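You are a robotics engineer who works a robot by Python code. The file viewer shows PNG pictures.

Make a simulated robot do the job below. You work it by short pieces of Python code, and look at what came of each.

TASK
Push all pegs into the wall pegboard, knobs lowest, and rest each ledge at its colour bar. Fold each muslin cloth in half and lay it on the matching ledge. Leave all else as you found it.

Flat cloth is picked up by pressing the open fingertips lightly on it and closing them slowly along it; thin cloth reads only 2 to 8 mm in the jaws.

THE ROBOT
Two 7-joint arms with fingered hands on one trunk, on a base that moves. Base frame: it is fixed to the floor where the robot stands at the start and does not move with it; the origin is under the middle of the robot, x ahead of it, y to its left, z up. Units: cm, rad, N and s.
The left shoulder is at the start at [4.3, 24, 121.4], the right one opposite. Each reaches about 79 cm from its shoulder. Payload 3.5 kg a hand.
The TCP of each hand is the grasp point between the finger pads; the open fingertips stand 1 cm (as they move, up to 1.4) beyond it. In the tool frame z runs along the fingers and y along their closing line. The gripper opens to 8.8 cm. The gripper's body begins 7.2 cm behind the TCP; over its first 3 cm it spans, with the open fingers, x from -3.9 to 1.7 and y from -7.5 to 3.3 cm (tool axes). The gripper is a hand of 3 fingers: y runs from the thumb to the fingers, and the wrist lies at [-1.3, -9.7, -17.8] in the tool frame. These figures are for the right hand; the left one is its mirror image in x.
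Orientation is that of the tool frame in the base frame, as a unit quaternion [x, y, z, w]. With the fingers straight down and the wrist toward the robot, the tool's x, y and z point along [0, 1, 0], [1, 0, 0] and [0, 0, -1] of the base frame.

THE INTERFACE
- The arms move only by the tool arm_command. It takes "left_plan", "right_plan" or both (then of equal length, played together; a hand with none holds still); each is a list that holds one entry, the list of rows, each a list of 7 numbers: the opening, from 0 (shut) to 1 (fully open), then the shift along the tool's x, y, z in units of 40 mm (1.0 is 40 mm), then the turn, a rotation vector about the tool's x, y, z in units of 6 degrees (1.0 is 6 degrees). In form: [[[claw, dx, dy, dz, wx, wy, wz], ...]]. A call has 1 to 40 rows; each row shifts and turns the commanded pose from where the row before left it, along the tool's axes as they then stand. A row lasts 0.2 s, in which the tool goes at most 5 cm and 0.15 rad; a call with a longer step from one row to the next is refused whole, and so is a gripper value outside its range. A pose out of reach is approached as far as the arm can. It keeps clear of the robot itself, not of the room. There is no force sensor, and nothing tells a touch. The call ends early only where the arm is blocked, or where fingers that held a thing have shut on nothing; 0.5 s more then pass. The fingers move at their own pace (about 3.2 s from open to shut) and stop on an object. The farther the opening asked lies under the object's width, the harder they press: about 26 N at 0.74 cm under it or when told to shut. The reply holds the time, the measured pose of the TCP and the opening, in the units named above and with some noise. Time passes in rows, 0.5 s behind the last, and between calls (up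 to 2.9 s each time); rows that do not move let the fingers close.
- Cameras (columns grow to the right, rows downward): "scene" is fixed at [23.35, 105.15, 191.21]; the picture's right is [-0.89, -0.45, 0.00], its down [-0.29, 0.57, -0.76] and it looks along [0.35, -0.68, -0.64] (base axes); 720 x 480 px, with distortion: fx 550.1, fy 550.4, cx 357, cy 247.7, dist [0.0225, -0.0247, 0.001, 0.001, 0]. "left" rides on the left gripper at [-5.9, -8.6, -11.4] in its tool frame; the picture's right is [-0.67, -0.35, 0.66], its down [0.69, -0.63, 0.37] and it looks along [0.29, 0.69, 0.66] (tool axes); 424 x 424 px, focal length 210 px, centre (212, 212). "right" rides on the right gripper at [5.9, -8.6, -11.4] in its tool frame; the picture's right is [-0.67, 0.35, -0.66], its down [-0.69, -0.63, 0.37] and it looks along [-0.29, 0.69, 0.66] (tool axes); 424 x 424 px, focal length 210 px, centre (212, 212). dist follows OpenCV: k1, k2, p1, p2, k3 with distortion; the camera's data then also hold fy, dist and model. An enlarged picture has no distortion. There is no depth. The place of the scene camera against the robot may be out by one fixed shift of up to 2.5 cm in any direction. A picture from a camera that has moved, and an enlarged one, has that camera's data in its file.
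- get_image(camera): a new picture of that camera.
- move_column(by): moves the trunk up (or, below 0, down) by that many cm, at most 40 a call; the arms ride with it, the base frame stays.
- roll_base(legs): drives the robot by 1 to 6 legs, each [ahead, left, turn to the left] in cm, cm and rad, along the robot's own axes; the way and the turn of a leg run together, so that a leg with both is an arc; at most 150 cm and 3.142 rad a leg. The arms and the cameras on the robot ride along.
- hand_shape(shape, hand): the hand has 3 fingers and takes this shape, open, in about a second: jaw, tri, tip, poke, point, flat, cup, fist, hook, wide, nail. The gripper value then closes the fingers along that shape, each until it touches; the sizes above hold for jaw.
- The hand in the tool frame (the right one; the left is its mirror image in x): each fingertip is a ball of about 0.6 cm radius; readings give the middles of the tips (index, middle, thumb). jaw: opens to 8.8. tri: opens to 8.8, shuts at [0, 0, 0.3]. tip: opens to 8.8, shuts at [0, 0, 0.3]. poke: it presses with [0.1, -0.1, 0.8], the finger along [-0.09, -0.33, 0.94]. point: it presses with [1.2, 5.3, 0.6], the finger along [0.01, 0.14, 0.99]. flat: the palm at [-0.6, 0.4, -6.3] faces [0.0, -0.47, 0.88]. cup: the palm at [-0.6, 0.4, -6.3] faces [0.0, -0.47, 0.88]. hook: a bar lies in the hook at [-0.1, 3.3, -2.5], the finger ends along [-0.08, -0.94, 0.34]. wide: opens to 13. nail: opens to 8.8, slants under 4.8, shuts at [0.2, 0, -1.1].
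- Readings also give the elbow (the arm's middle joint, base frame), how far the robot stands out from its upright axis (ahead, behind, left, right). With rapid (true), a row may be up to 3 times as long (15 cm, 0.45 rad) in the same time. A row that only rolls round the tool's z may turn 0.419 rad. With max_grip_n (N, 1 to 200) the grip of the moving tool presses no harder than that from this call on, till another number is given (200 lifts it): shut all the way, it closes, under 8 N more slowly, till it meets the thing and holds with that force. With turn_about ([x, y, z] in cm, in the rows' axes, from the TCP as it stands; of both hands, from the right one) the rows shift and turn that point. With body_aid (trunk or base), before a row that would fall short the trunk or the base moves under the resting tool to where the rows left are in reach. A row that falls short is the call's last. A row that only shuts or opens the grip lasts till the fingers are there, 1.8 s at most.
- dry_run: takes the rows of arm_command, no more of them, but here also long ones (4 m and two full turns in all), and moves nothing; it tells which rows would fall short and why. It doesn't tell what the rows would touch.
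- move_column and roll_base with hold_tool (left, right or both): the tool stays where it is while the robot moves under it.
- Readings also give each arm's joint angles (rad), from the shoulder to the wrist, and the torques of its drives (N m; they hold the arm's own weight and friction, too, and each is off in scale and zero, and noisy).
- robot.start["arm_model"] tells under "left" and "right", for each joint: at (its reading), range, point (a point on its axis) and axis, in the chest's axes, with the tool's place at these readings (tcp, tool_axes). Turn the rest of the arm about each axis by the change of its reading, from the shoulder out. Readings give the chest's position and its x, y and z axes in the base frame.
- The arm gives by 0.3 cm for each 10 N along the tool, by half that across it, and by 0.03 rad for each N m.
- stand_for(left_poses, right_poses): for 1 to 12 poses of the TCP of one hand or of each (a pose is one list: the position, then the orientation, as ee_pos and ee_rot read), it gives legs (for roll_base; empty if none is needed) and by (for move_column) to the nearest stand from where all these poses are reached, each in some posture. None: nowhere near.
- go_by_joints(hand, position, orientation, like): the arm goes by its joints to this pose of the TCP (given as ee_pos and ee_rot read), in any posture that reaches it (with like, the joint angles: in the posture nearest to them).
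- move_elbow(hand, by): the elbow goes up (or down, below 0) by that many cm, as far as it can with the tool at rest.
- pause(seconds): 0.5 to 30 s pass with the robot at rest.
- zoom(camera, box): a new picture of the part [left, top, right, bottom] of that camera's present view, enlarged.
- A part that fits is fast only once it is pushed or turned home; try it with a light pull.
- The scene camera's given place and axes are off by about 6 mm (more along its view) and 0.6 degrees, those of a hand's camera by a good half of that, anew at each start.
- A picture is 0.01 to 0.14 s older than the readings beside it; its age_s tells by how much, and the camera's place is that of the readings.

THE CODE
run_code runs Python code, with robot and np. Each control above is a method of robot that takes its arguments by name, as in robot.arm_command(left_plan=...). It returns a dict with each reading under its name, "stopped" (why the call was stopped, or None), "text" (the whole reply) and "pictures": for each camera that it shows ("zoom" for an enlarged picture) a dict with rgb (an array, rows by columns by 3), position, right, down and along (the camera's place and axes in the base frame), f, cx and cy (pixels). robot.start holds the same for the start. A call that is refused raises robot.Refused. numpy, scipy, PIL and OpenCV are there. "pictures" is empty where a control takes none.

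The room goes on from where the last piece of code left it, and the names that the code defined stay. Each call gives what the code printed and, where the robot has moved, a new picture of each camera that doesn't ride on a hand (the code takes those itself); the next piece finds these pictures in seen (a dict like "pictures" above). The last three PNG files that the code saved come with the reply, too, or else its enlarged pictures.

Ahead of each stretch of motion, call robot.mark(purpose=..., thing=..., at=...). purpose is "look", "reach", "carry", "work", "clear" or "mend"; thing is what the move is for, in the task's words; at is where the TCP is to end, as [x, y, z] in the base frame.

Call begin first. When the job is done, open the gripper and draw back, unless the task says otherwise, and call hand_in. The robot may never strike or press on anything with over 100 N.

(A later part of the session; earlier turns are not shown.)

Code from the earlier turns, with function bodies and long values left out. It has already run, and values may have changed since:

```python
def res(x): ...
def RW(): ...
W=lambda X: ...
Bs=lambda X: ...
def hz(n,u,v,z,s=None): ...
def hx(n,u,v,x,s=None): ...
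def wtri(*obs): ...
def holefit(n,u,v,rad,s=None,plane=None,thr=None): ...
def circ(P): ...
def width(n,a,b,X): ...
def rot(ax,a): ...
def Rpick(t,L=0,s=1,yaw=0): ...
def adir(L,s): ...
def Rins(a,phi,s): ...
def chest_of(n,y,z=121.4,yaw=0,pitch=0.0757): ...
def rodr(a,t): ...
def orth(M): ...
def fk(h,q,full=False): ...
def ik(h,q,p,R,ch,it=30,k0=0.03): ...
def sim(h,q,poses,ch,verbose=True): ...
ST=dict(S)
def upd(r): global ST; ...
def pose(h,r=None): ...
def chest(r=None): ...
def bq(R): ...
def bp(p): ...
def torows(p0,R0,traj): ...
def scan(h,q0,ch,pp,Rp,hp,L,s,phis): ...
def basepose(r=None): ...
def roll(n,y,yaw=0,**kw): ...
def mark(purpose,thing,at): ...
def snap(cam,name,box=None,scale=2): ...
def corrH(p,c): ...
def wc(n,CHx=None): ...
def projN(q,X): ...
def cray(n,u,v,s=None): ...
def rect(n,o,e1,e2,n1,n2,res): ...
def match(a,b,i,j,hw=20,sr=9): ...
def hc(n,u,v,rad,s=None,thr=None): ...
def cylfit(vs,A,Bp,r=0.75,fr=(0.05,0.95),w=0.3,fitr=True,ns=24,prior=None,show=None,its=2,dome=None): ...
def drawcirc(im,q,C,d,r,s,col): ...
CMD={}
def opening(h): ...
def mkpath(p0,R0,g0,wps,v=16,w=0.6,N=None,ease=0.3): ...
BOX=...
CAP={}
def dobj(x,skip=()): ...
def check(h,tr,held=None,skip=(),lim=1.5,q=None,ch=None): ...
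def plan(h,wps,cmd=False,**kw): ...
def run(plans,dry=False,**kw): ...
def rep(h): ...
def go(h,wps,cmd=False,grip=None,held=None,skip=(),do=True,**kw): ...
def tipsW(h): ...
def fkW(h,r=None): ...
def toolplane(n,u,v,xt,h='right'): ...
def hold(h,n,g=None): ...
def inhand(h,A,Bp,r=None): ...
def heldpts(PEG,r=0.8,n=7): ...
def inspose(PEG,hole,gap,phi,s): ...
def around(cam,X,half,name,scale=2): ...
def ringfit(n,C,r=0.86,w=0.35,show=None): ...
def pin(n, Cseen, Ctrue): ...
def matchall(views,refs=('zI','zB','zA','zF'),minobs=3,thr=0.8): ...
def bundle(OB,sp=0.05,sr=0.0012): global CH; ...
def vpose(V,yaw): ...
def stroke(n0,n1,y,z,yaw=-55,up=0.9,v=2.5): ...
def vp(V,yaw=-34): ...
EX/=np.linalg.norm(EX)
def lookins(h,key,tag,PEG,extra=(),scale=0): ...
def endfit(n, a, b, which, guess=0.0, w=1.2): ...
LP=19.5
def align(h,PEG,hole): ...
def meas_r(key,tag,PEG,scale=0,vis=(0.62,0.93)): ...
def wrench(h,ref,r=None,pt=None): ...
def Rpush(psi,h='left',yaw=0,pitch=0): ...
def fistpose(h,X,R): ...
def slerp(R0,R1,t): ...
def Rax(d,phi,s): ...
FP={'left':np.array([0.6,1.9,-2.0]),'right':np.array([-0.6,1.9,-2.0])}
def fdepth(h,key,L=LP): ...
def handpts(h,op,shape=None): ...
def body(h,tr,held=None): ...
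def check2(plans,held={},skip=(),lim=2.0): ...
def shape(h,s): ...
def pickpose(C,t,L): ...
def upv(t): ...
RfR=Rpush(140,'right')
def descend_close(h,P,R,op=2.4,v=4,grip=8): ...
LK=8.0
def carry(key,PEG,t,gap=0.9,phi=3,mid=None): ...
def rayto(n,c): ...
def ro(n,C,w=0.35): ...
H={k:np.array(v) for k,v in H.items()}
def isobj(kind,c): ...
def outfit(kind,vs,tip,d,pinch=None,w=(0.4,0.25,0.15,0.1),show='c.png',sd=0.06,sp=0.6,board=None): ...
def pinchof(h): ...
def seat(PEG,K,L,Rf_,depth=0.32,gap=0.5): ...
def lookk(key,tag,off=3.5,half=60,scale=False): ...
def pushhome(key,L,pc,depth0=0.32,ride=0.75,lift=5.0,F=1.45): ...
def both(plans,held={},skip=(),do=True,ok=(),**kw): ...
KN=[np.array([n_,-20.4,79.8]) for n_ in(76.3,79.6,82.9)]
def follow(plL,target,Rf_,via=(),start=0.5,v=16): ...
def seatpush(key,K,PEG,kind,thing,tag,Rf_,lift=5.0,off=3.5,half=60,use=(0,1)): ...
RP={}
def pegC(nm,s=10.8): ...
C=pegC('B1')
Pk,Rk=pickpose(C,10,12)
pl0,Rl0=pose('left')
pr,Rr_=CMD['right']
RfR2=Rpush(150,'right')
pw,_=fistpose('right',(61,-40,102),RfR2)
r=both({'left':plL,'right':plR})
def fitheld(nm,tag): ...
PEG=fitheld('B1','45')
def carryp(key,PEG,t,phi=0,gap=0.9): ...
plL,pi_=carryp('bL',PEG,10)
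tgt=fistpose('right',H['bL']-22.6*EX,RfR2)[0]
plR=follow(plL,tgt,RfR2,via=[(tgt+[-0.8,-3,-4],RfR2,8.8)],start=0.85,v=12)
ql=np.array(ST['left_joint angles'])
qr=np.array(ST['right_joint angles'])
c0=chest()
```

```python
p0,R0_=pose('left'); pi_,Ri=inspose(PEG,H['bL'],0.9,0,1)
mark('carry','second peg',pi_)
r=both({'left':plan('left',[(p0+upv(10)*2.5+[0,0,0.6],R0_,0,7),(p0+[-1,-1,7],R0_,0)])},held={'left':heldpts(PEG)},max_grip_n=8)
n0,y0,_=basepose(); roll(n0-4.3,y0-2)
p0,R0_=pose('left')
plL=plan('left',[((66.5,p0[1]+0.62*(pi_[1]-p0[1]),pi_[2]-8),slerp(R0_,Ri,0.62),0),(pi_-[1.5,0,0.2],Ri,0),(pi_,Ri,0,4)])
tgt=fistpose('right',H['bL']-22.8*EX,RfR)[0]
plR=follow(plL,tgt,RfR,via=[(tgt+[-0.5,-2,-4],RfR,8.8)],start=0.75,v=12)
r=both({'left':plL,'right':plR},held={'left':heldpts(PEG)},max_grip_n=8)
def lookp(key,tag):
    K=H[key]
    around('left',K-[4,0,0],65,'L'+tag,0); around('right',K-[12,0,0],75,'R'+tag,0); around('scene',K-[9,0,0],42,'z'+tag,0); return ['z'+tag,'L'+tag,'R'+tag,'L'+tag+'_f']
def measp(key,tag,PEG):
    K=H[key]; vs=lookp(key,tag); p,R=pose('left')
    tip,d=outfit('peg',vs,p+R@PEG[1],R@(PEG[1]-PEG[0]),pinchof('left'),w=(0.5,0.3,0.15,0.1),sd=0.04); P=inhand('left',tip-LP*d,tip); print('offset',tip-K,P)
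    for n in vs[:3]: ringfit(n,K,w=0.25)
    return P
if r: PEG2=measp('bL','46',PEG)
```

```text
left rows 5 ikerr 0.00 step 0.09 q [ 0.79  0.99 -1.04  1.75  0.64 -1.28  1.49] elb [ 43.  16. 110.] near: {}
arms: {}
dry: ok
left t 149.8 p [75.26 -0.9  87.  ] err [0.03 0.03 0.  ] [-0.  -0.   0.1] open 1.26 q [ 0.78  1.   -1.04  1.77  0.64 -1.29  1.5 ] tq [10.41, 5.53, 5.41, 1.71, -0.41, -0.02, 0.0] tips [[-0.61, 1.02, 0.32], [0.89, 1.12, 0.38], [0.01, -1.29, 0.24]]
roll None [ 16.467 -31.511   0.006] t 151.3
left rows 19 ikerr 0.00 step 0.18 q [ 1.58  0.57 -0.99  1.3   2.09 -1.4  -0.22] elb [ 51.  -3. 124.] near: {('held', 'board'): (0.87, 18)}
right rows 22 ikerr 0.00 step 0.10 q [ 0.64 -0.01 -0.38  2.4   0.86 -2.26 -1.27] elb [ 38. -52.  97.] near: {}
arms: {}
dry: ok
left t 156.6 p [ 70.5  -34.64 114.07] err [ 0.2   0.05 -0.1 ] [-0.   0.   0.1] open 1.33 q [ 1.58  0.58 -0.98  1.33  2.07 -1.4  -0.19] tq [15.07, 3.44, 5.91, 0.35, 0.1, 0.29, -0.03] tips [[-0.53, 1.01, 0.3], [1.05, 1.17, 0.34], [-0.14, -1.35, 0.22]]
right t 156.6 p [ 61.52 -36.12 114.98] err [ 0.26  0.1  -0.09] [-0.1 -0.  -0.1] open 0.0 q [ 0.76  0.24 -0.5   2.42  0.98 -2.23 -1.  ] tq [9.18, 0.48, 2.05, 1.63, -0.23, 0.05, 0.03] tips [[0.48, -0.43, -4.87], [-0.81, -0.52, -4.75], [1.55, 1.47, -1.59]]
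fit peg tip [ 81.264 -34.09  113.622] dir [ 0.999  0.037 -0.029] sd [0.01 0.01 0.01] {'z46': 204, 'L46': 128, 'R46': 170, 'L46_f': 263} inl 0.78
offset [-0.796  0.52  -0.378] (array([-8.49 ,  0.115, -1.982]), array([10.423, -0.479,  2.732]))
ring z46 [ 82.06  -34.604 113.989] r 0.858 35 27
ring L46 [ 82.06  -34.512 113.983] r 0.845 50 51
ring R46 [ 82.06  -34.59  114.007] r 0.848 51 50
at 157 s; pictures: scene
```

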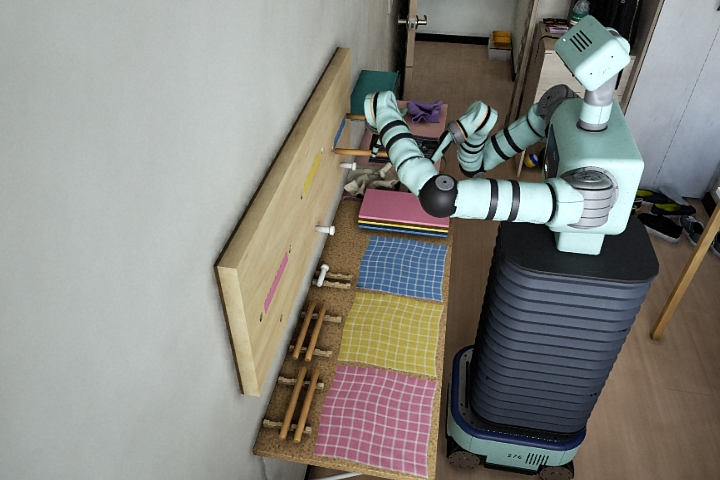

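View /workdir/runs/start0/c.png

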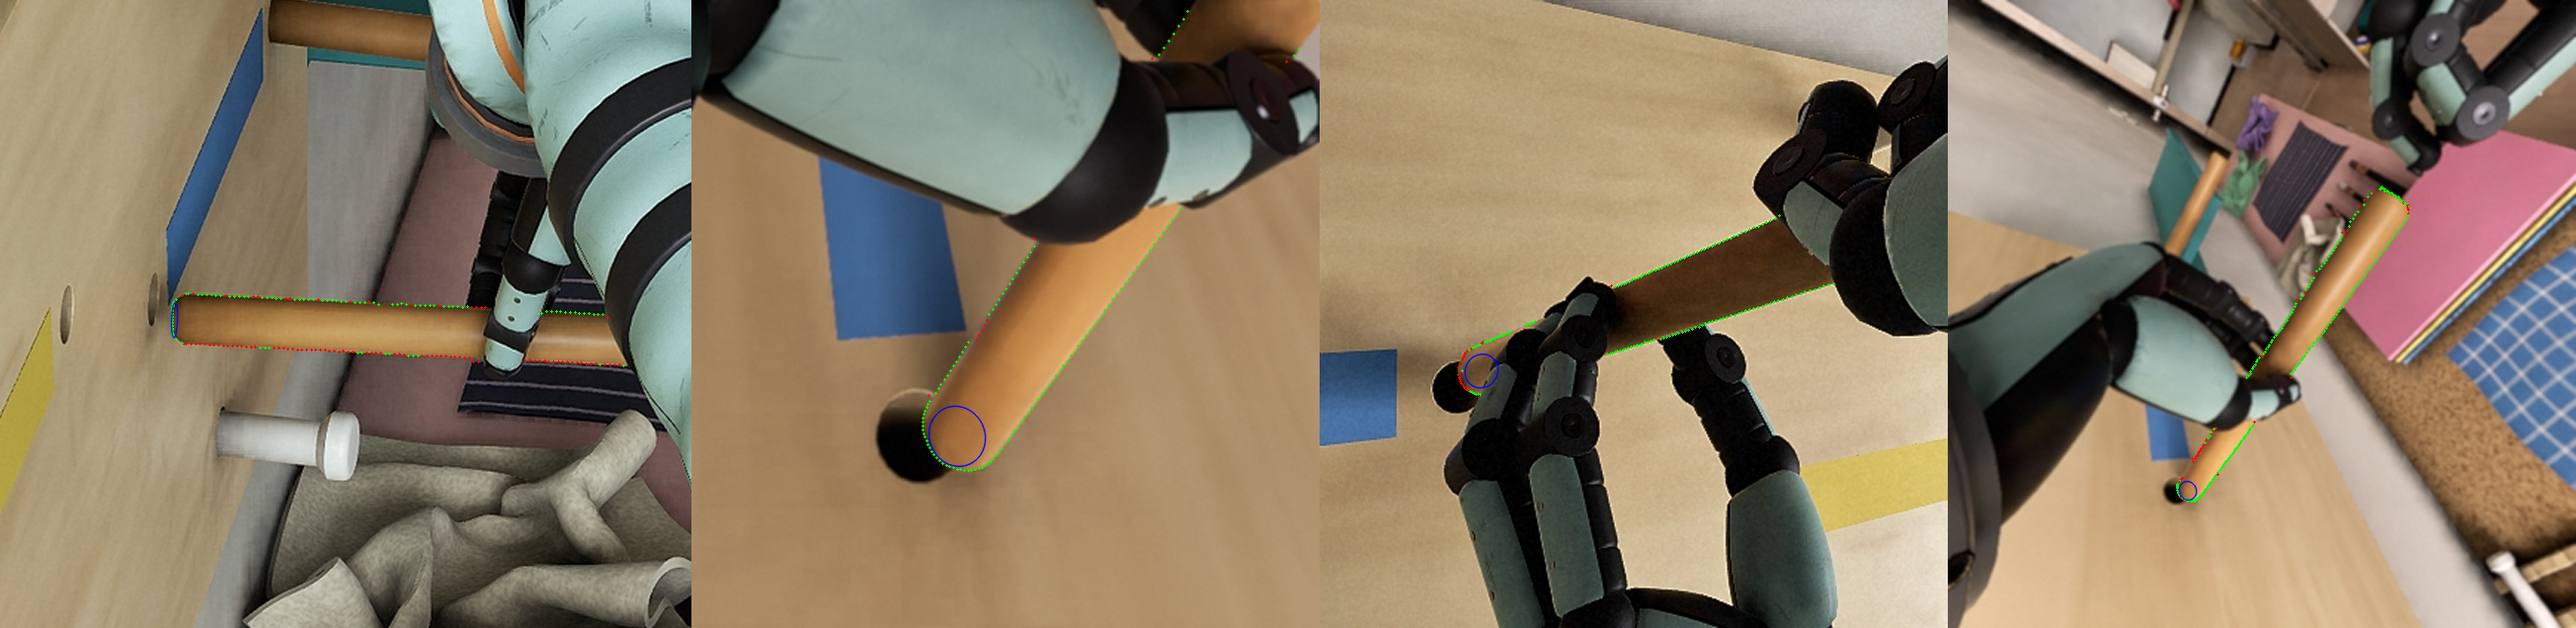

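```python
def seatpush(key,K,PEG,kind,thing,tag,Rf_,lift=5.0):
    L=LK if kind=='knob' else LP
    ph,Rh=align('left',PEG,K); depth=0.32; gap=0.5
    plL=plan('left',[(ph-0.45*EX,Rh,0,1.2),(ph+depth*EX,Rh,0,1.0)],w=0.07)
    pc,_=fistpose('right',K+(depth-L)*EX,Rf_); p0,R0_=pose('right')
    tr=mkpath(p0,R0_,1,[(pc-(gap+1.0)*EX,Rf_,8.8,5),(pc-gap*EX,Rf_,8.8,3)]); plR=(p0,R0_,[(p0,R0_,1.)]*max(0,len(plL[2])-len(tr))+tr)
    mark('work',thing,plL[2][-1][0]); ref=dict(ST)
    r=both({'left':plL,'right':plR},held={'left':heldpts(PEG,0.8)},max_grip_n=8,ok=[('held','mpip'),('held','ipip')])
    if not r: return
    vs=lookk(key,tag) if kind=='knob' else lookp(key,tag); p,R=pose('left')
    tip,d=outfit(kind,vs if kind=='peg' else vs[:2],p+R@PEG[1],R@(PEG[1]-PEG[0]),pinchof('left'),board=K[0],w=(0.3,0.15,0.1),sp=0.15,sd=0.02); o=tip-K; pr,Rr_=pose('right'); fo=pr+Rr_@FP['right']-(tip-L*d)
    print('offset',o,'F',wrench('left',ref)[0],'fist',fo,inhand('left',tip-L*d,tip))
    if o[0]>0.12 and np.linalg.norm(o[1:])<0.17 and np.linalg.norm(fo[1:])<0.3:
        mark('work',thing,pc+2.9*EX); r=pushhome(key,L,pc,lift=lift)
        if r: CAP[key]=(H[key]-(L-3.2)*EX,H[key],1.25 if kind=='knob' else 0.8)
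    return pc
pc=seatpush('bL',np.array([82.06,-34.57,113.99]),PEG2,'peg','second peg','47',RfR,lift=4)
```

```text
left rows 9 ikerr 0.00 step 0.02 q [ 1.57  0.55 -0.96  1.26  2.08 -1.42 -0.29] elb [ 52.  -3. 124.] near: {('held', 'board'): (-0.35, 8)}
right rows 9 ikerr 0.00 step 0.04 q [ 0.8   0.32 -0.49  2.32  0.96 -2.06 -1.06] elb [ 43. -60. 101.] near: {}
arms: {('held', 'mpip'): (0.6, 8), ('held', 'ipip'): (0.7, 7), ('held', 'thumb'): (1.1, 8), ('held', 'thip'): (1.5, 7), ('held', 'dip'): (2.0, 8)}
dry: ok
left t 158.8 p [ 71.36 -34.67 114.08] err [-0.23  0.02 -0.04] [ 0.  -0.  -0.1] open 1.29 q [ 1.57  0.56 -0.96  1.28  2.08 -1.42 -0.28] tq [15.01, 4.58, 5.75, -0.66, -0.66, 0.32, -0.15] tips [[-0.57, 0.99, 0.39], [1.05, 1.17, 0.34], [0.0, -1.38, 0.2]]
right t 158.8 p [ 64.25 -36.19 115.09] err [-0.13  0.    0.03] [-0.1 -0.1 -0. ] open 0.0 q [ 0.79  0.28 -0.47  2.33  0.96 -2.1  -1.07] tq [9.68, 1.39, 2.46, 2.0, -0.26, 0.12, 0.04] tips [[0.48, -0.43, -4.87], [-0.81, -0.52, -4.75], [1.55, 1.47, -1.59]]
fit peg tip [ 82.081 -34.954 114.123] dir [ 0.999 -0.043  0.015] sd [0.01 0.01 0.01] {'z47': 179, 'L47': 117, 'R47': 129, 'L47_f': 252} inl 0.89
offset [ 0.021 -0.384  0.133] F [ 4.4 -0.2 -0.5] fist [-0.349 -0.396  0.18 ] (array([-8.574, -0.246, -1.888]), array([10.412, -0.088,  2.557]))
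at 159 s; pictures: scene
```

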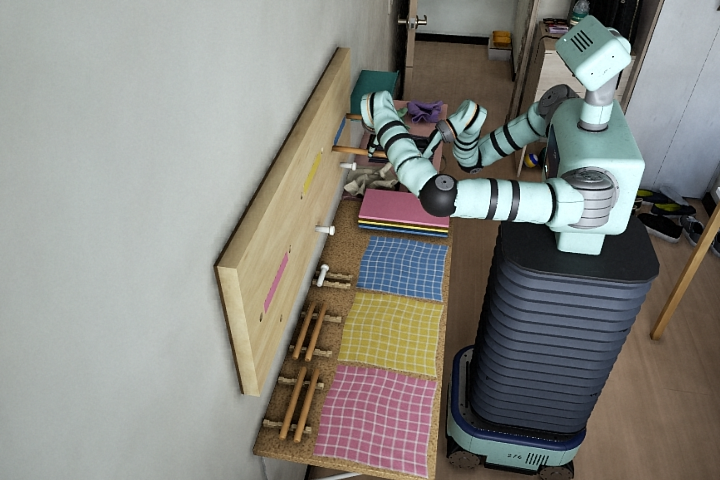

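```python
p,R=pose('left'); PEG2=(np.array([-8.574,-0.246,-1.888]),np.array([10.412,-0.088,2.557])); K=np.array([82.06,-34.57,113.99])
p0,R0_=CMD['left']; pr,Rr_=CMD['right']
mark('mend','second peg',p0-0.5*EX)
run({'left':(p0,R0_,[(p0-0.3*EX,R0_,0.),(p0-0.6*EX,R0_,0.)]),'right':(pr,Rr_,[(pr-0.3*EX,Rr_,1.),(pr-0.4*EX,Rr_,1.)])})
PEG2=measp('bL','48',PEG2)
```

```text
left t 159.7 p [ 70.96 -34.62 114.11] err [-0.04  0.07 -0.01] [-0.  -0.1 -0.1] open 1.22 q [ 1.57  0.57 -0.97  1.31  2.07 -1.41 -0.26] tq [15.12, 3.73, 5.81, 0.35, 0.19, 0.22, -0.06] tips [[-0.52, 0.96, 0.3], [0.94, 1.1, 0.44], [0.0, -1.38, 0.2]]
right t 159.7 p [ 63.93 -36.15 115.07] err [-0.05  0.04  0.01] [-0.1 -0.1 -0. ] open 0.0 q [ 0.78  0.28 -0.48  2.34  0.96 -2.12 -1.06] tq [9.87, 0.74, 2.53, 2.09, -0.26, 0.11, 0.03] tips [[0.48, -0.43, -4.87], [-0.81, -0.52, -4.75], [1.55, 1.47, -1.59]]
fit peg tip [ 81.759 -34.91  113.743] dir [ 0.999 -0.042 -0.019] sd [0.01 0.01 0.01] {'z48': 206, 'L48': 128, 'R48': 159, 'L48_f': 264} inl 0.85
offset [-0.301 -0.3   -0.257] (array([-8.43 , -0.222, -2.125]), array([10.386, -0.086,  2.994]))
ring z48 [ 82.06  -34.618 113.991] r 0.868 37 33
ring L48 [ 82.06  -34.519 113.975] r 0.853 49 49
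ring R48 [ 82.06  -34.576 113.964] r 0.907 40 37
at 160 s; pictures: scene
```

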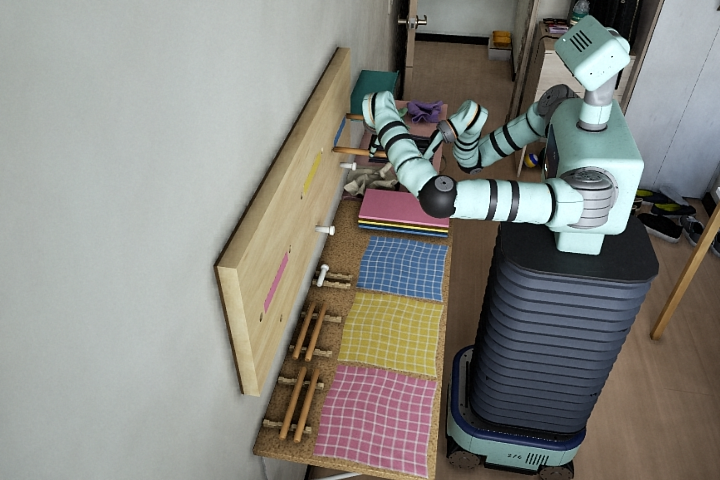

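```python
ph,Rh=align('left',PEG2,K)
run({'left':plan('left',[(ph-0.22*EX,Rh,0,1.2)],w=0.1)})
PEG2=measp('bL','49',PEG2)
```

```text
left t 160.7 p [ 71.04 -34.74 114.08] err [ 0.   -0.05 -0.07] [ 0.2  0.3 -0.3] open 1.22 q [ 1.57  0.58 -0.98  1.34  2.03 -1.39 -0.22] tq [14.59, 3.76, 5.93, 0.35, 0.08, 0.27, -0.04] tips [[-0.52, 0.96, 0.3], [0.94, 1.1, 0.44], [0.0, -1.38, 0.2]]
fit peg tip [ 81.859 -34.674 113.844] dir [ 1.    -0.008 -0.006] sd [0.01 0.01 0.01] {'z49': 211, 'L49': 130, 'R49': 152, 'L49_f': 266} inl 0.74
offset [-0.201 -0.064 -0.156] (array([-8.413, -0.216, -2.124]), array([10.398, -0.089,  3.011]))
ring z49 [ 82.06  -34.658 113.964] r 0.882 48 35
ring L49 [ 82.06  -34.516 113.974] r 0.854 41 42
ring R49 [ 82.06  -34.573 113.936] r 0.919 40 38
at 161 s; pictures: scene
```

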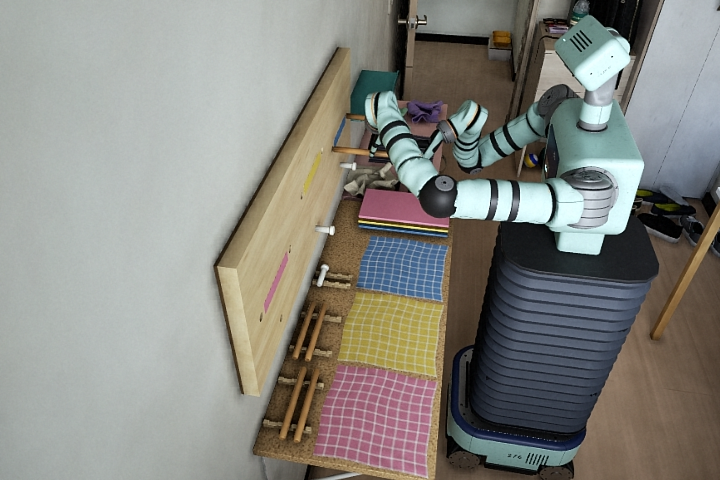

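```python
def feedpush(key,K,PEG,kind,thing,tag,Rf_,lift=4.0,depth=0.32,gap=0.5):
    L=LK if kind=='knob' else LP
    p,R=pose('left'); tip=p+R@PEG[1]; rear=p+R@PEG[0]; dl=K+depth*EX-tip; p0,R0_=CMD['left']; lat=dl*[0,1,1]*1.1; ax=dl[0]*EX
    trL=[(p0+lat,R0_,0.),(p0+lat+0.3*ax,R0_,0.),(p0+lat+0.7*ax,R0_,0.),(p0+lat+ax,R0_,0.)]
    E=rear+dl; E[1:]=0.7*E[1:]+0.3*K[1:]; pc,_=fistpose('right',E,Rf_); pr,Rr_=pose('right')
    tr=mkpath(pr,Rr_,1,[(pc-gap*EX,Rf_,8.8,4)]); plR=(pr,Rr_,[(pr,Rr_,1.)]*max(0,4-len(tr))+tr)
    mark('work',thing,trL[-1][0]); ref=dict(ST)
    r=both({'left':(p0,R0_,trL),'right':plR},held={'left':heldpts(PEG,0.8)},ok=[('held','mpip'),('held','ipip')])
    if not r: return
    vs=lookk(key,tag) if kind=='knob' else lookp(key,tag); p,R=pose('left')
    tip,d=outfit(kind,vs if kind=='peg' else vs[:2],p+R@PEG[1],R@(PEG[1]-PEG[0]),pinchof('left'),board=K[0],w=(0.35,0.2,0.1),sp=0.15,sd=0.02); o=tip-K; pr,Rr_=pose('right'); fo=pr+Rr_@FP['right']-(tip-L*d)
    print('offset',o,'F',wrench('left',ref)[0],'fist',fo,inhand('left',tip-L*d,tip))
    if o[0]>0.14 and np.linalg.norm(o[1:])<0.17 and np.linalg.norm(fo[1:])<0.3:
        mark('work',thing,pc+2.9*EX); r=pushhome(key,L,pc,lift=lift)
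        if r: CAP[key]=(H[key]-(L-3.2)*EX,H[key],1.25 if kind=='knob' else 0.8)
    return pc
pc=feedpush('bL',K,PEG2,'peg','second peg','50',RfR)
```

```text
left rows 4 ikerr 0.00 step 0.01 q [ 1.57  0.57 -0.97  1.3   2.03 -1.39 -0.24] elb [ 52.  -3. 124.] near: {('held', 'board'): (-0.35, 3)}
right rows 4 ikerr 0.00 step 0.02 q [ 0.8   0.3  -0.48  2.32  0.96 -2.08 -1.07] elb [ 43. -59. 101.] near: {}
arms: {('held', 'mpip'): (0.4, 0), ('held', 'ipip'): (0.7, 0), ('held', 'thumb'): (1.1, 2), ('held', 'thip'): (1.6, 3), ('held', 'dip'): (1.8, 0)}
dry: ok
left t 161.8 p [ 71.5  -34.64 114.28] err [-0.06 -0.06 -0.03] [ 0.1  0.3 -0.3] open 1.22 q [ 1.58  0.57 -0.97  1.31  2.04 -1.4  -0.23] tq [15.45, 3.46, 5.99, 0.39, 0.17, 0.19, -0.06] tips [[-0.52, 0.96, 0.3], [0.94, 1.1, 0.44], [0.0, -1.38, 0.2]]
right t 161.8 p [ 64.41 -36.15 115.15] err [ 0.03 -0.02  0.  ] [-0.1 -0.  -0.1] open 0.0 q [ 0.79  0.28 -0.47  2.32  0.96 -2.1  -1.07] tq [10.23, 1.46, 2.49, 2.04, -0.21, 0.09, 0.05] tips [[0.48, -0.43, -4.87], [-0.81, -0.52, -4.75], [1.55, 1.47, -1.59]]
fit peg tip [ 82.287 -34.475 114.146] dir [ 1.    -0.001  0.001] sd [0.01 0.01 0.01] {'z50': 180, 'L50': 131, 'R50': 131, 'L50_f': 264} inl 0.90
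offset [0.227 0.095 0.156] F [-0.8  0.6  0.6] fist [-0.377 -0.022 -0.04 ] (array([-8.458, -0.177, -2.08 ]), array([10.395, -0.19 ,  2.903]))
at 162 s; pictures: scene
```

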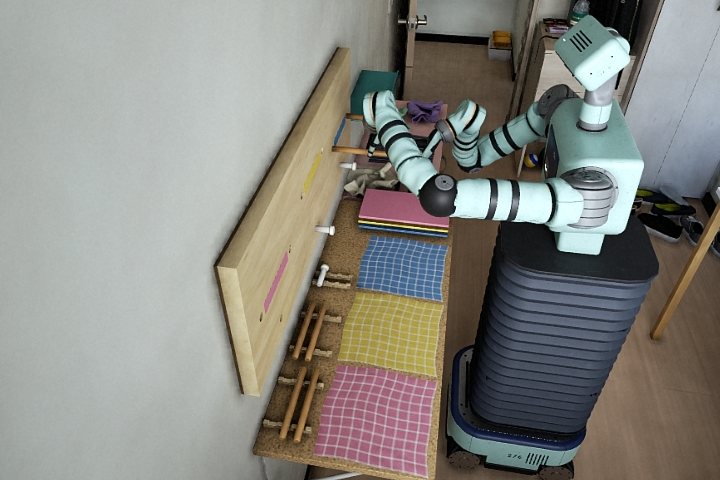

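```python
mark('work','second peg',pc+2.9*EX); r=pushhome('bL',LP,pc,lift=4)
if r: CAP['bL']=(H['bL']-16.3*EX,H['bL'],0.8)
```

```text
left rows 15 ikerr 0.00 step 0.03 q [ 1.65  0.55 -0.94  1.2   2.11 -1.47 -0.24] elb [ 52.  -4. 126.] near: {}
right rows 19 ikerr 0.00 step 0.03 q [ 0.87  0.38 -0.48  2.15  0.92 -1.86 -1.16] elb [ 45. -61. 104.] near: {}
arms: {}
dry: ok
left t 167.9 p [ 72.28 -34.61 118.27] err [-0.02 -0.02 -0.04] [ 0.1  0.1 -0.4] open 2.85 q [ 1.66  0.53 -0.95  1.16  2.12 -1.48 -0.27] tq [15.51, 4.19, 5.37, 0.72, 0.05, 0.3, 0.0] tips [[-0.55, 2.09, 0.3], [0.85, 1.97, 0.31], [0.01, -2.11, 0.25]]
right t 167.9 p [ 67.82 -35.94 115.28] err [-1.39  0.21  0.13] [0.1 0.2 1.3] open 0.0 q [ 0.83  0.31 -0.44  2.17  0.94 -1.91 -1.2 ] tq [11.18, 5.55, 6.92, -3.73, -3.2, -0.81, -0.07] tips [[0.48, -0.43, -4.87], [-0.81, -0.52, -4.75], [1.55, 1.47, -1.59]]
F [26.3 -1.6  1.5] depth 3.22
at 168 s; pictures: scene
```

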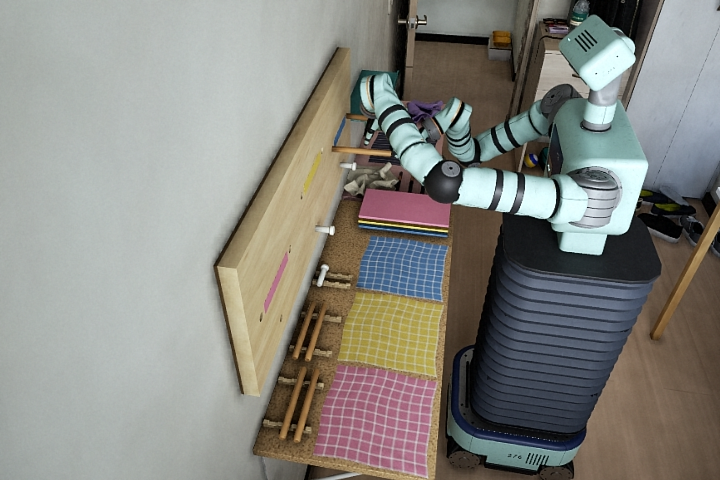

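```python
def tonext(nm,t,L,thing,via,back=7,wait=None,op=2.4):
    C=pegC(nm,10.5) if nm in RP else KN[2]; Pk,Rk=pickpose(C,t,L); pl0,Rl0=pose('left'); pr,Rr_=CMD['right']
    plL=plan('left',[(p,slerp(Rl0,Rk,f),op) for p,f in via]+[(Pk+upv(t)*6,Rk,op),(Pk+upv(t)*2.5,Rk,op,6)])
    plR=plan('right',[(pr-4*EX,Rr_,8.8,7),(pr-back*EX if wait is None else np.array(wait,float),Rr_,8.8,10)],cmd=True)
    mark('reach',thing,Pk+upv(t)*2.5)
    return both({'left':plL,'right':plR}),Pk,Rk
r,Pk,Rk=tonext('B2',14,12,'third peg',[((70,-24,117.5),0.15),((69,-8,99),0.7)],back=7.5)
if r:
    snap('left','L51'); around('scene',pegC('B2'),55,'z51',0)
    RP['B2']=outfit('peg',['z51','L51'],*RP['B2'],w=(0.3,0.15,0.1),show=None,sp=0.2,sd=0.01); Pk,Rk=pickpose(pegC('B2',10.5),14,12)
    mark('reach','third peg',Pk); descend_close('left',Pk,Rk); PEG=fitheld('B2','52')
    plL,pi_=carryp('yR',PEG,14,gap=0.8); tgt=fistpose('right',H['yR']-22.8*EX,RfR)[0]
    plR=follow(plL,tgt,RfR,via=[(tgt+[-1,-3,-2],RfR,8.8)],start=0.8,v=12)
    both({'left':plL,'right':plR},held={'left':heldpts(PEG)},do=False)
```

```text
left rows 22 ikerr 0.00 step 0.17 q [ 0.82  0.78 -1.    1.21  0.44 -0.86  1.24] elb [ 41.   9. 107.] near: {}
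right rows 7 ikerr 0.00 step 0.07 q [ 0.77  0.28 -0.5   2.38  0.98 -2.15 -1.01] elb [ 42. -59. 101.] near: {('thumb', 'bL'): (0.79, 0), ('ipip', 'bL'): (-0.6, 0), ('mpip', 'bL'): (-0.8, 0), ('dip', 'bL'): (0.82, 0)}
arms: {}
dry: ok
left t 173.5 p [78.85  0.11 82.45] err [-0.16 -0.07 -0.  ] [-0.2  0.   0.2] open 2.37 q [ 0.79  0.8  -0.96  1.28  0.44 -0.91  1.26] tq [11.68, 6.21, 5.18, 2.25, -0.22, -0.01, 0.03] tips [[-0.47, 1.86, 0.3], [0.94, 1.85, 0.28], [0.02, -1.92, 0.34]]
right t 173.5 p [ 61.68 -36.11 115.14] err [-0.03  0.01 -0.01] [0.  0.2 0.1] open 0.0 q [ 0.76  0.25 -0.49  2.41  1.   -2.23 -0.99] tq [9.19, 1.11, 2.36, 1.99, -0.23, 0.08, 0.03] tips [[0.48, -0.43, -4.87], [-0.81, -0.52, -4.75], [1.55, 1.47, -1.59]]
fit peg tip [79.72  10.697 79.776] dir [0.004 1.    0.001] sd [0.01 0.01 0.01] {'z51': 291, 'L51': 253} inl 0.86
left t 176.0 p [79.57  0.21 79.81] err [-0.08  0.04 -0.07] [-0.1  0.1  0.2] open 1.26 q [ 0.8   0.73 -0.98  1.15  0.37 -0.82  1.25] tq [12.47, 5.55, 4.59, 2.13, -0.26, 0.04, 0.0] tips [[-0.53, 1.03, 0.33], [0.92, 1.29, 0.26], [0.01, -1.23, 0.19]]
[[80.674 -0.239 79.639]
 [80.832  1.166 80.057]
 [78.419  0.252 79.335]]
fit peg tip [79.495 10.671 79.816] dir [-0.005  1.    -0.015] sd [0.01 0.01 0.01] {'z52': 231, 'L52': 254} inl 0.90
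(array([-8.782,  0.06 , -2.139]), array([10.243, -0.031,  2.139]))
left rows 23 ikerr 0.00 step 0.18 q [ 1.57  0.85 -0.91  1.37  2.33 -1.58 -0.29] elb [ 49.   5. 127.] near: {('held', 'board'): (0.73, 22)}
right rows 25 ikerr 0.00 step 0.08 q [ 1.14  0.05 -0.64  2.11  1.06 -2.39 -0.67] elb [ 48. -49. 108.] near: {}
arms: {}
dry: ok
at 176 s; pictures: scene, L51.png
```

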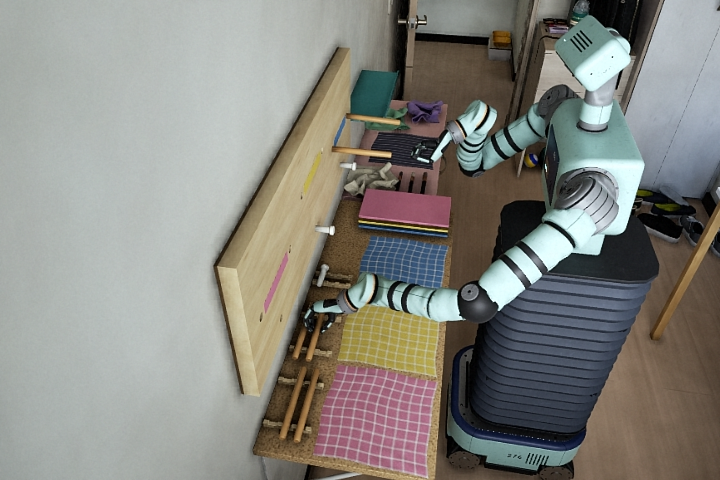

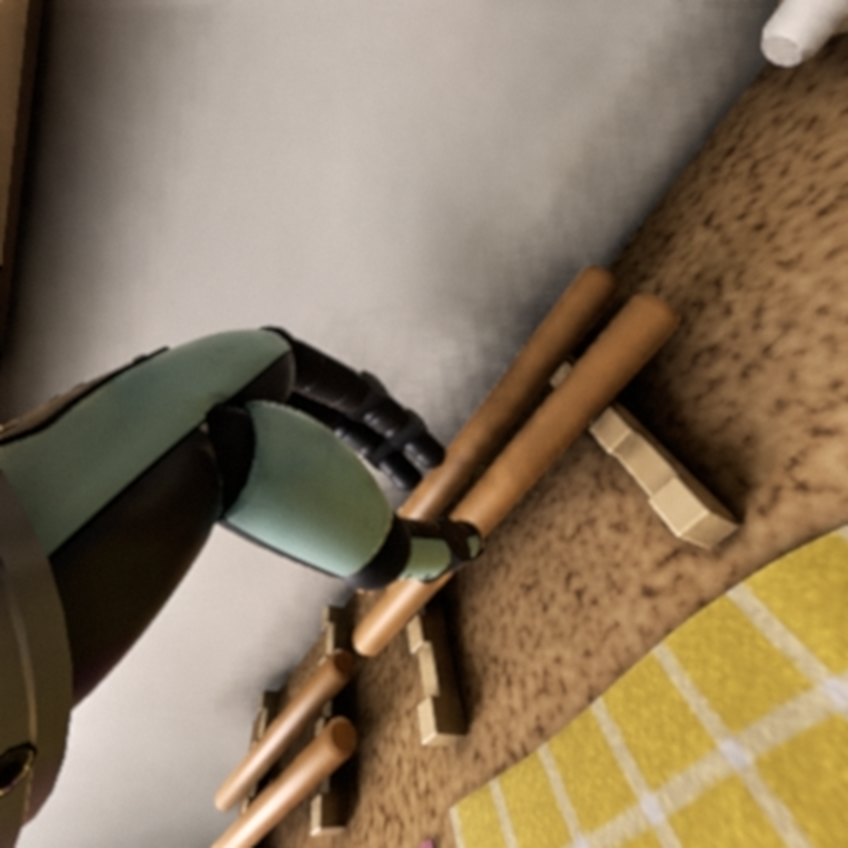

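```python
def measp(key,tag,PEG):
    K=H[key]; vs=lookp(key,tag); p,R=pose('left')
    tip,d=outfit('peg',vs,p+R@PEG[1],R@(PEG[1]-PEG[0]),pinchof('left'),w=(0.6,0.4,0.2,0.1),sd=0.04); P=inhand('left',tip-LP*d,tip); print('offset',tip-K,P)
    return P,[ringfit(n,K,w=0.25) for n in vs[:3]]
def holeest(key,rings):
    g=[c for c,r in rings if abs(r-0.855)<0.025 and np.linalg.norm(c-H[key])<0.25]; return np.mean(g+[H[key]],0)
mark('carry','third peg',pi_)
r=both({'left':plL,'right':plR},held={'left':heldpts(PEG)})
if r:
    PEG2,rg=measp('yR','53',PEG); K=holeest('yR',rg); print(K)
    ph,Rh=align('left',PEG2,K); mark('work','third peg',ph)
    run({'left':plan('left',[(ph-0.25*EX,Rh,0,1.2)],w=0.1)})
    PEG2,_=measp('yR','54',PEG2); p,R=pose('left'); o=p+R@PEG2[1]-K
    if np.linalg.norm(o[1:])<0.35 and o[0]<-0.03: pc=feedpush('yR',K,PEG2,'peg','third peg','55',RfR)
```

```text
left rows 23 ikerr 0.00 step 0.18 q [ 1.57  0.85 -0.91  1.37  2.33 -1.58 -0.29] elb [ 49.   5. 127.] near: {('held', 'board'): (0.73, 22)}
right rows 25 ikerr 0.00 step 0.08 q [ 1.14  0.05 -0.64  2.11  1.06 -2.39 -0.67] elb [ 48. -49. 108.] near: {}
arms: {}
dry: ok
left t 181.6 p [ 70.83 -23.25 119.83] err [-0.01 -0.16 -0.03] [0.2 0.1 0. ] open 1.22 q [ 1.58  0.85 -0.92  1.38  2.33 -1.58 -0.28] tq [14.29, 4.25, 5.89, -0.08, 0.15, 0.24, 0.0] tips [[-0.51, 0.99, 0.33], [0.9, 1.11, 0.33], [0.01, -1.23, 0.19]]
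right t 181.6 p [ 61.27 -24.62 121.06] err [-0.03  0.11 -0.03] [0.  0.2 0.1] open 0.0 q [ 1.27  0.2  -0.75  2.13  1.17 -2.32 -0.51] tq [10.73, 1.89, 4.23, 1.45, -0.36, -0.07, -0.02] tips [[0.48, -0.43, -4.87], [-0.81, -0.52, -4.75], [1.55, 1.47, -1.59]]
fit peg tip [ 81.263 -22.8   119.302] dir [ 0.997  0.036 -0.065] sd [0.01 0.01 0.01] {'z53': 210, 'L53': 125, 'R53': 169, 'L53_f': 269} inl 0.78
offset [-0.837  0.31  -0.718] (array([-8.63 ,  0.288, -2.692]), array([10.067, -0.498,  2.789]))
ring z53 [ 82.1   -23.1   120.022] r 0.872 41 37
ring L53 [ 82.1   -23.005 119.991] r 0.846 58 59
ring R53 [ 82.1   -23.113 120.019] r 0.838 35 36
[ 82.1   -23.082 120.013]
left t 183.6 p [ 71.42 -23.14 119.79] err [ 0.02 -0.01 -0.07] [-0.  -0.1 -0.3] open 1.22 q [ 1.56  0.85 -0.89  1.4   2.29 -1.56 -0.36] tq [14.06, 3.95, 5.77, 0.12, 0.13, 0.3, 0.0] tips [[-0.51, 0.99, 0.33], [0.9, 1.11, 0.33], [0.01, -1.23, 0.19]]
fit peg tip [ 81.882 -23.132 119.965] dir [ 1.    -0.005  0.001] sd [0.01 0.01 0.01] {'z54': 217, 'L54': 126, 'R54': 168, 'L54_f': 267} inl 0.78
offset [-0.218 -0.022 -0.055] (array([-8.62 ,  0.322, -2.691]), array([10.078, -0.51 ,  2.782]))
ring z54 [ 82.1   -23.143 120.004] r 0.878 44 37
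ring L54 [ 82.1   -23.027 119.979] r 0.859 42 43
ring R54 [ 82.1   -23.08  119.987] r 0.886 35 32
left rows 4 ikerr 0.00 step 0.01 q [ 1.56  0.83 -0.88  1.36  2.29 -1.58 -0.37] elb [ 49.   5. 126.] near: {('held', 'board'): (-0.37, 3)}
right rows 6 ikerr 0.00 step 0.04 q [ 1.3   0.28 -0.77  2.04  1.09 -2.11 -0.63] elb [ 51. -54. 114.] near: {}
arms: {('held', 'mpip'): (0.5, 5), ('held', 'ipip'): (0.7, 5), ('held', 'thumb'): (1.1, 5), ('held', 'thip'): (1.5, 5), ('held', 'dip'): (1.9, 5)}
dry: ok
left t 185.7 p [ 71.92 -23.03 119.84] err [-0.01  0.04 -0.07] [-0.   0.1 -0.3] open 1.22 q [ 1.57  0.84 -0.89  1.37  2.3  -1.57 -0.37] tq [14.53, 4.03, 5.94, 0.14, 0.16, 0.29, -0.04] tips [[-0.45, 0.98, 0.34], [0.98, 1.12, 0.27], [0.01, -1.23, 0.19]]
right t 185.7 p [ 64.39 -24.77 121.12] err [-0.04 -0.08  0.05] [ 0.  -0.3  0.1] open 0.0 q [ 1.28  0.25 -0.74  2.05  1.09 -2.14 -0.64] tq [12.02, 2.02, 4.44, 1.46, -0.29, -0.16, 0.04] tips [[0.48, -0.43, -4.87], [-0.81, -0.52, -4.75], [1.55, 1.47, -1.59]]
fit peg tip [ 82.383 -22.969 120.138] dir [ 1.    -0.004  0.008] sd [0.01 0.01 0.01] {'z55': 185, 'L55': 126, 'R55': 135, 'L55_f': 262} inl 0.83
offset [0.283 0.113 0.125] F [-0.2  0.3  0.6] fist [-0.494 -0.202  0.061] (array([-8.631,  0.29 , -2.665]), array([10.113, -0.566,  2.643]))
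left rows 15 ikerr 0.00 step 0.03 q [ 1.64  0.79 -0.84  1.23  2.34 -1.7  -0.34] elb [ 50.   3. 128.] near: {}
right rows 19 ikerr 0.00 step 0.03 q [ 1.34  0.34 -0.78  1.88  1.02 -1.86 -0.78] elb [ 51. -55. 116.] near: {}
arms: {}
dry: ok
left t 191.4 p [ 72.65 -23.04 123.87] err [-0.03  0.03 -0.04] [-0.1 -0.3 -0.3] open 2.85 q [ 1.66  0.79 -0.89  1.2   2.37 -1.67 -0.39] tq [14.9, 3.62, 5.16, 0.07, 0.14, 0.23, 0.0] tips [[-0.46, 2.03, 0.3], [0.95, 2.06, 0.32], [-0.01, -2.03, 0.28]]
right t 191.4 p [ 67.86 -24.58 121.35] err [-1.39  0.13  0.28] [ 0.1 -0.1  1.3] open 0.0 q [ 1.3   0.29 -0.73  1.92  1.02 -1.92 -0.82] tq [10.95, 8.62, 6.9, -5.07, -3.09, -1.77, -0.03] tips [[0.48, -0.43, -4.87], [-0.78, -0.59, -4.89], [1.55, 1.47, -1.59]]
F [23.5 -1.4  1.5] depth 3.23
at 191 s; pictures: scene
```

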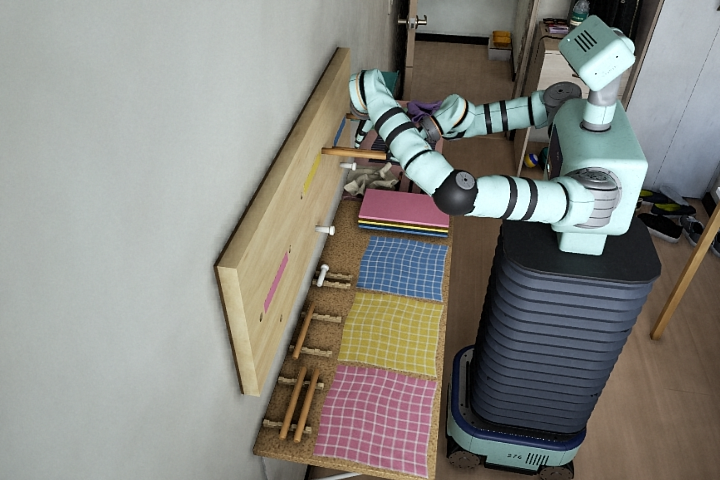

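```python
BOX['wall']=([86.0,-200,0],[100,200,250])
r,Pk,Rk=tonext('B3',34,12,'fourth peg',[((70,-12,123),0.15),((68,-2,99),0.7)],back=7.5,op=2.3)
if r:
    snap('left','L56'); around('scene',pegC('B3'),45,'z56',1.5)
    RP['B3']=outfit('peg',['z56','L56'],*RP['B3'],w=(0.3,0.15,0.1),show=None,sp=0.2,sd=0.01); Pk,Rk=pickpose(pegC('B3',10.5),34,12)
    check('left',plan('left',[(Pk,Rk,2.3,4)])[2],lim=0.8)
```

```text
left rows 22 ikerr 0.00 step 0.33 q [ 0.55  0.44 -0.39  1.07 -0.45 -0.51  1.21] elb [36.  3. 98.] near: {}
right rows 7 ikerr 0.00 step 0.08 q [ 1.3   0.26 -0.78  2.09  1.14 -2.2  -0.54] elb [ 50. -53. 114.] near: {('thumb', 'yR'): (0.89, 0), ('ipip', 'yR'): (-0.49, 0), ('mpip', 'yR'): (-0.89, 0), ('dip', 'yR'): (0.75, 0)}
arms: {}
dry: ok
left t 196.9 p [81.25  0.26 81.95] err [-0.24  0.09 -0.04] [0.1 0.4 0.3] open 2.52 q [ 0.52  0.48 -0.43  1.15 -0.4  -0.57  1.24] tq [11.48, 4.53, 3.19, 4.06, -0.3, 0.1, 0.02] tips [[-0.51, 1.87, 0.29], [0.89, 1.71, 0.32], [-0.03, -1.8, 0.22]]
right t 196.9 p [ 61.73 -24.71 121.13] err [-0.02 -0.03  0.06] [-0.  -0.3  0.1] open 0.0 q [ 1.27  0.21 -0.74  2.12  1.15 -2.29 -0.53] tq [11.29, 1.6, 3.96, 0.83, -0.4, -0.14, 0.03] tips [[0.48, -0.43, -4.87], [-0.78, -0.45, -4.75], [1.55, 1.47, -1.59]]
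fit peg tip [83.017 10.657 79.802] dir [0.004 1.    0.   ] sd [0.01 0.01 0.01] {'z56': 229, 'L56': 194} inl 0.91
left rows 5 ikerr 0.00 step 0.07 q [ 0.6   0.4  -0.39  0.92 -0.64 -0.43  1.36] elb [38.  2. 98.] near: {('thumb', 'table'): (0.17, 4), ('mpip', 'wall'): (0.4, 4), ('thip', 'table'): (0.7, 4)}
at 197 s; pictures: scene, L56.png, z56.png
```

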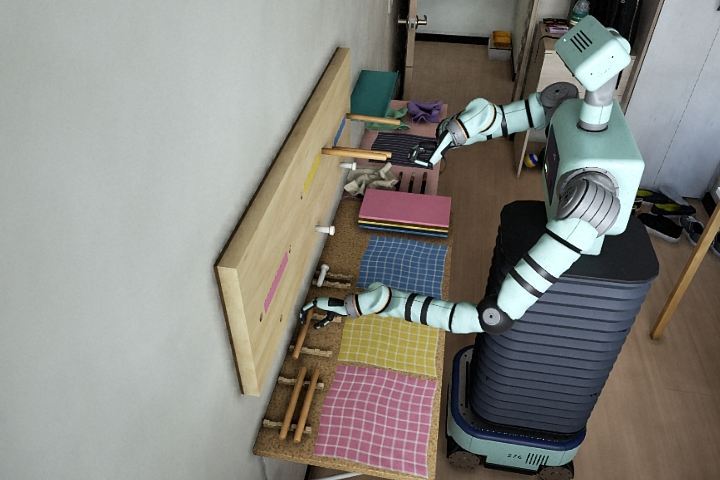

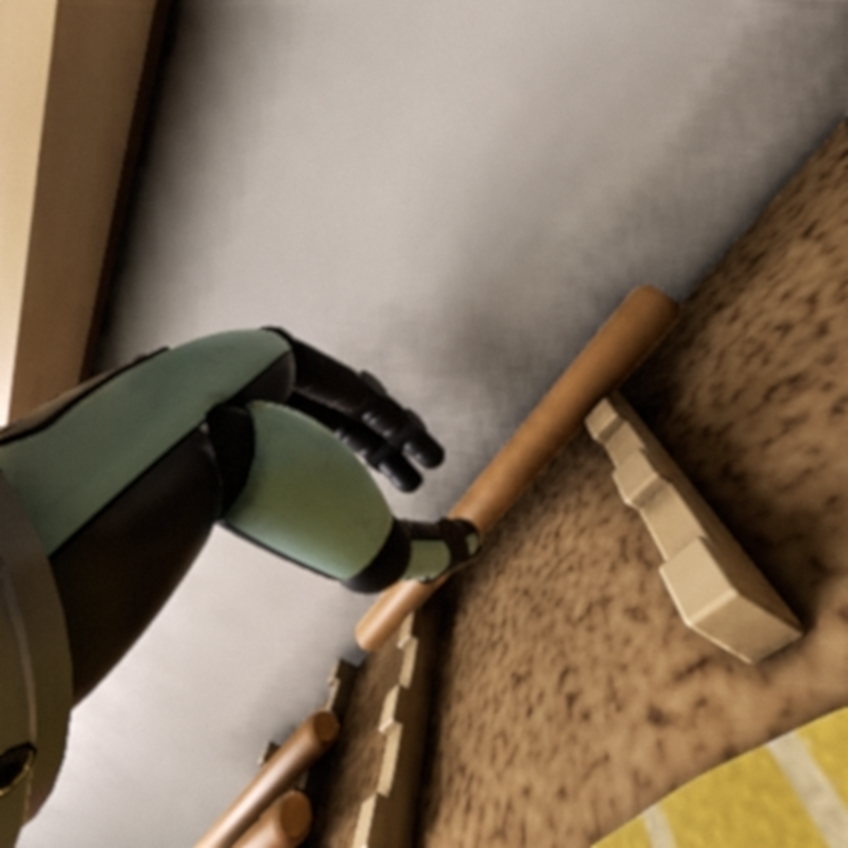

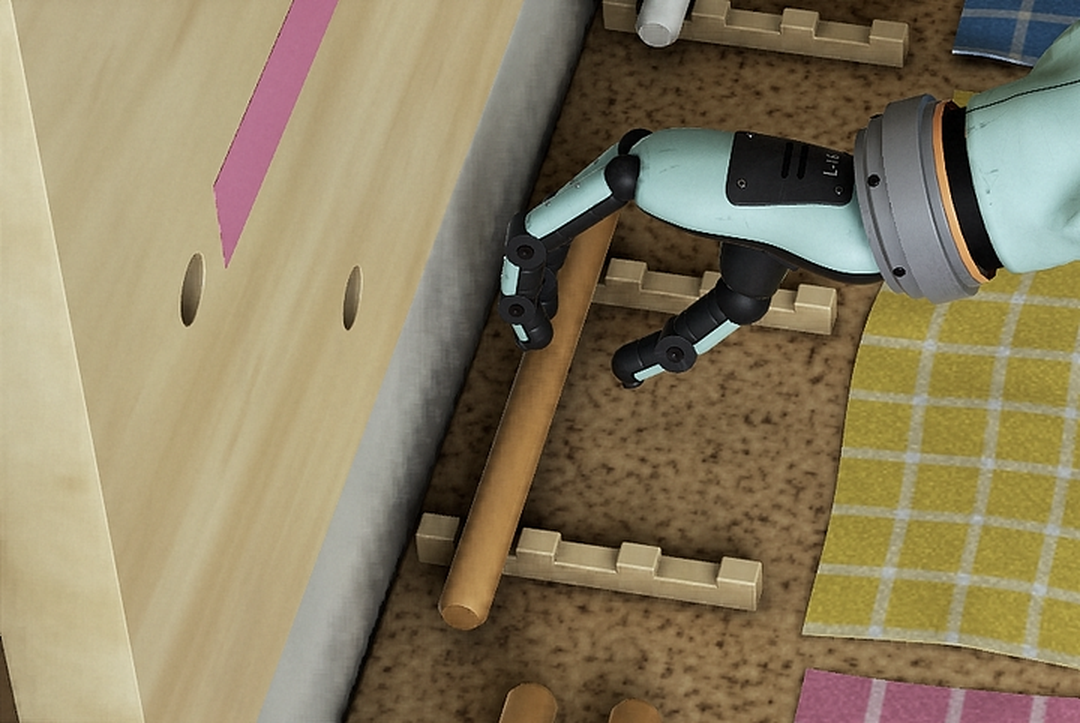

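```python
mark('reach','fourth peg',Pk); descend_close('left',Pk,Rk,op=2.3); PEG=fitheld('B3','57')
for phi in(-8,):
    plL,pi_=carryp('yL',PEG,8,phi=phi,gap=0.8); tgt=fistpose('right',H['yL']-22.8*EX,RfR)[0]
    plR=follow(plL,tgt,RfR,via=[(tgt+[-1,-4,-1],RfR,8.8)],start=0.7,v=14)
    both({'left':plL,'right':plR},held={'left':heldpts(PEG)},do=False)
```

```text
left t 199.6 p [82.92  0.09 79.92] err [ 0.03 -0.04  0.03] [ 0.   0.  -0.2] open 1.07 q [ 0.59  0.41 -0.39  0.95 -0.62 -0.44  1.34] tq [11.19, 4.3, 2.43, 4.5, -0.13, 0.0, 0.05] tips [[-0.46, 0.96, 0.32], [1.04, 1.04, 0.27], [-0.01, -1.35, 0.13]]
[[83.941 -0.302 80.118]
 [83.812  1.155 80.462]
 [81.871  0.108 79.058]]
fit peg tip [82.923 10.666 79.781] dir [ 0.008  1.    -0.007] sd [0.01 0.01 0.01] {'z57': 212, 'L57': 159} inl 0.88
(array([-8.709, -0.093, -1.927]), array([10.328, -0.115,  2.297]))
left rows 24 ikerr 0.00 step 0.32 q [ 1.47  1.16 -0.85  1.28  2.56 -1.92 -0.5 ] elb [ 43.  13. 127.] near: {('thumb', 'table'): (0.94, 0), ('mpip', 'wall'): (0.84, 0), ('held', 'board'): (0.64, 23)}
right rows 25 ikerr 0.00 step 0.14 q [ 1.77 -0.15 -1.02  1.32  0.99 -1.78 -0.5 ] elb [ 47. -38. 123.] near: {}
arms: {}
dry: ok
at 200 s; pictures: scene, 393_zoom.png
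```

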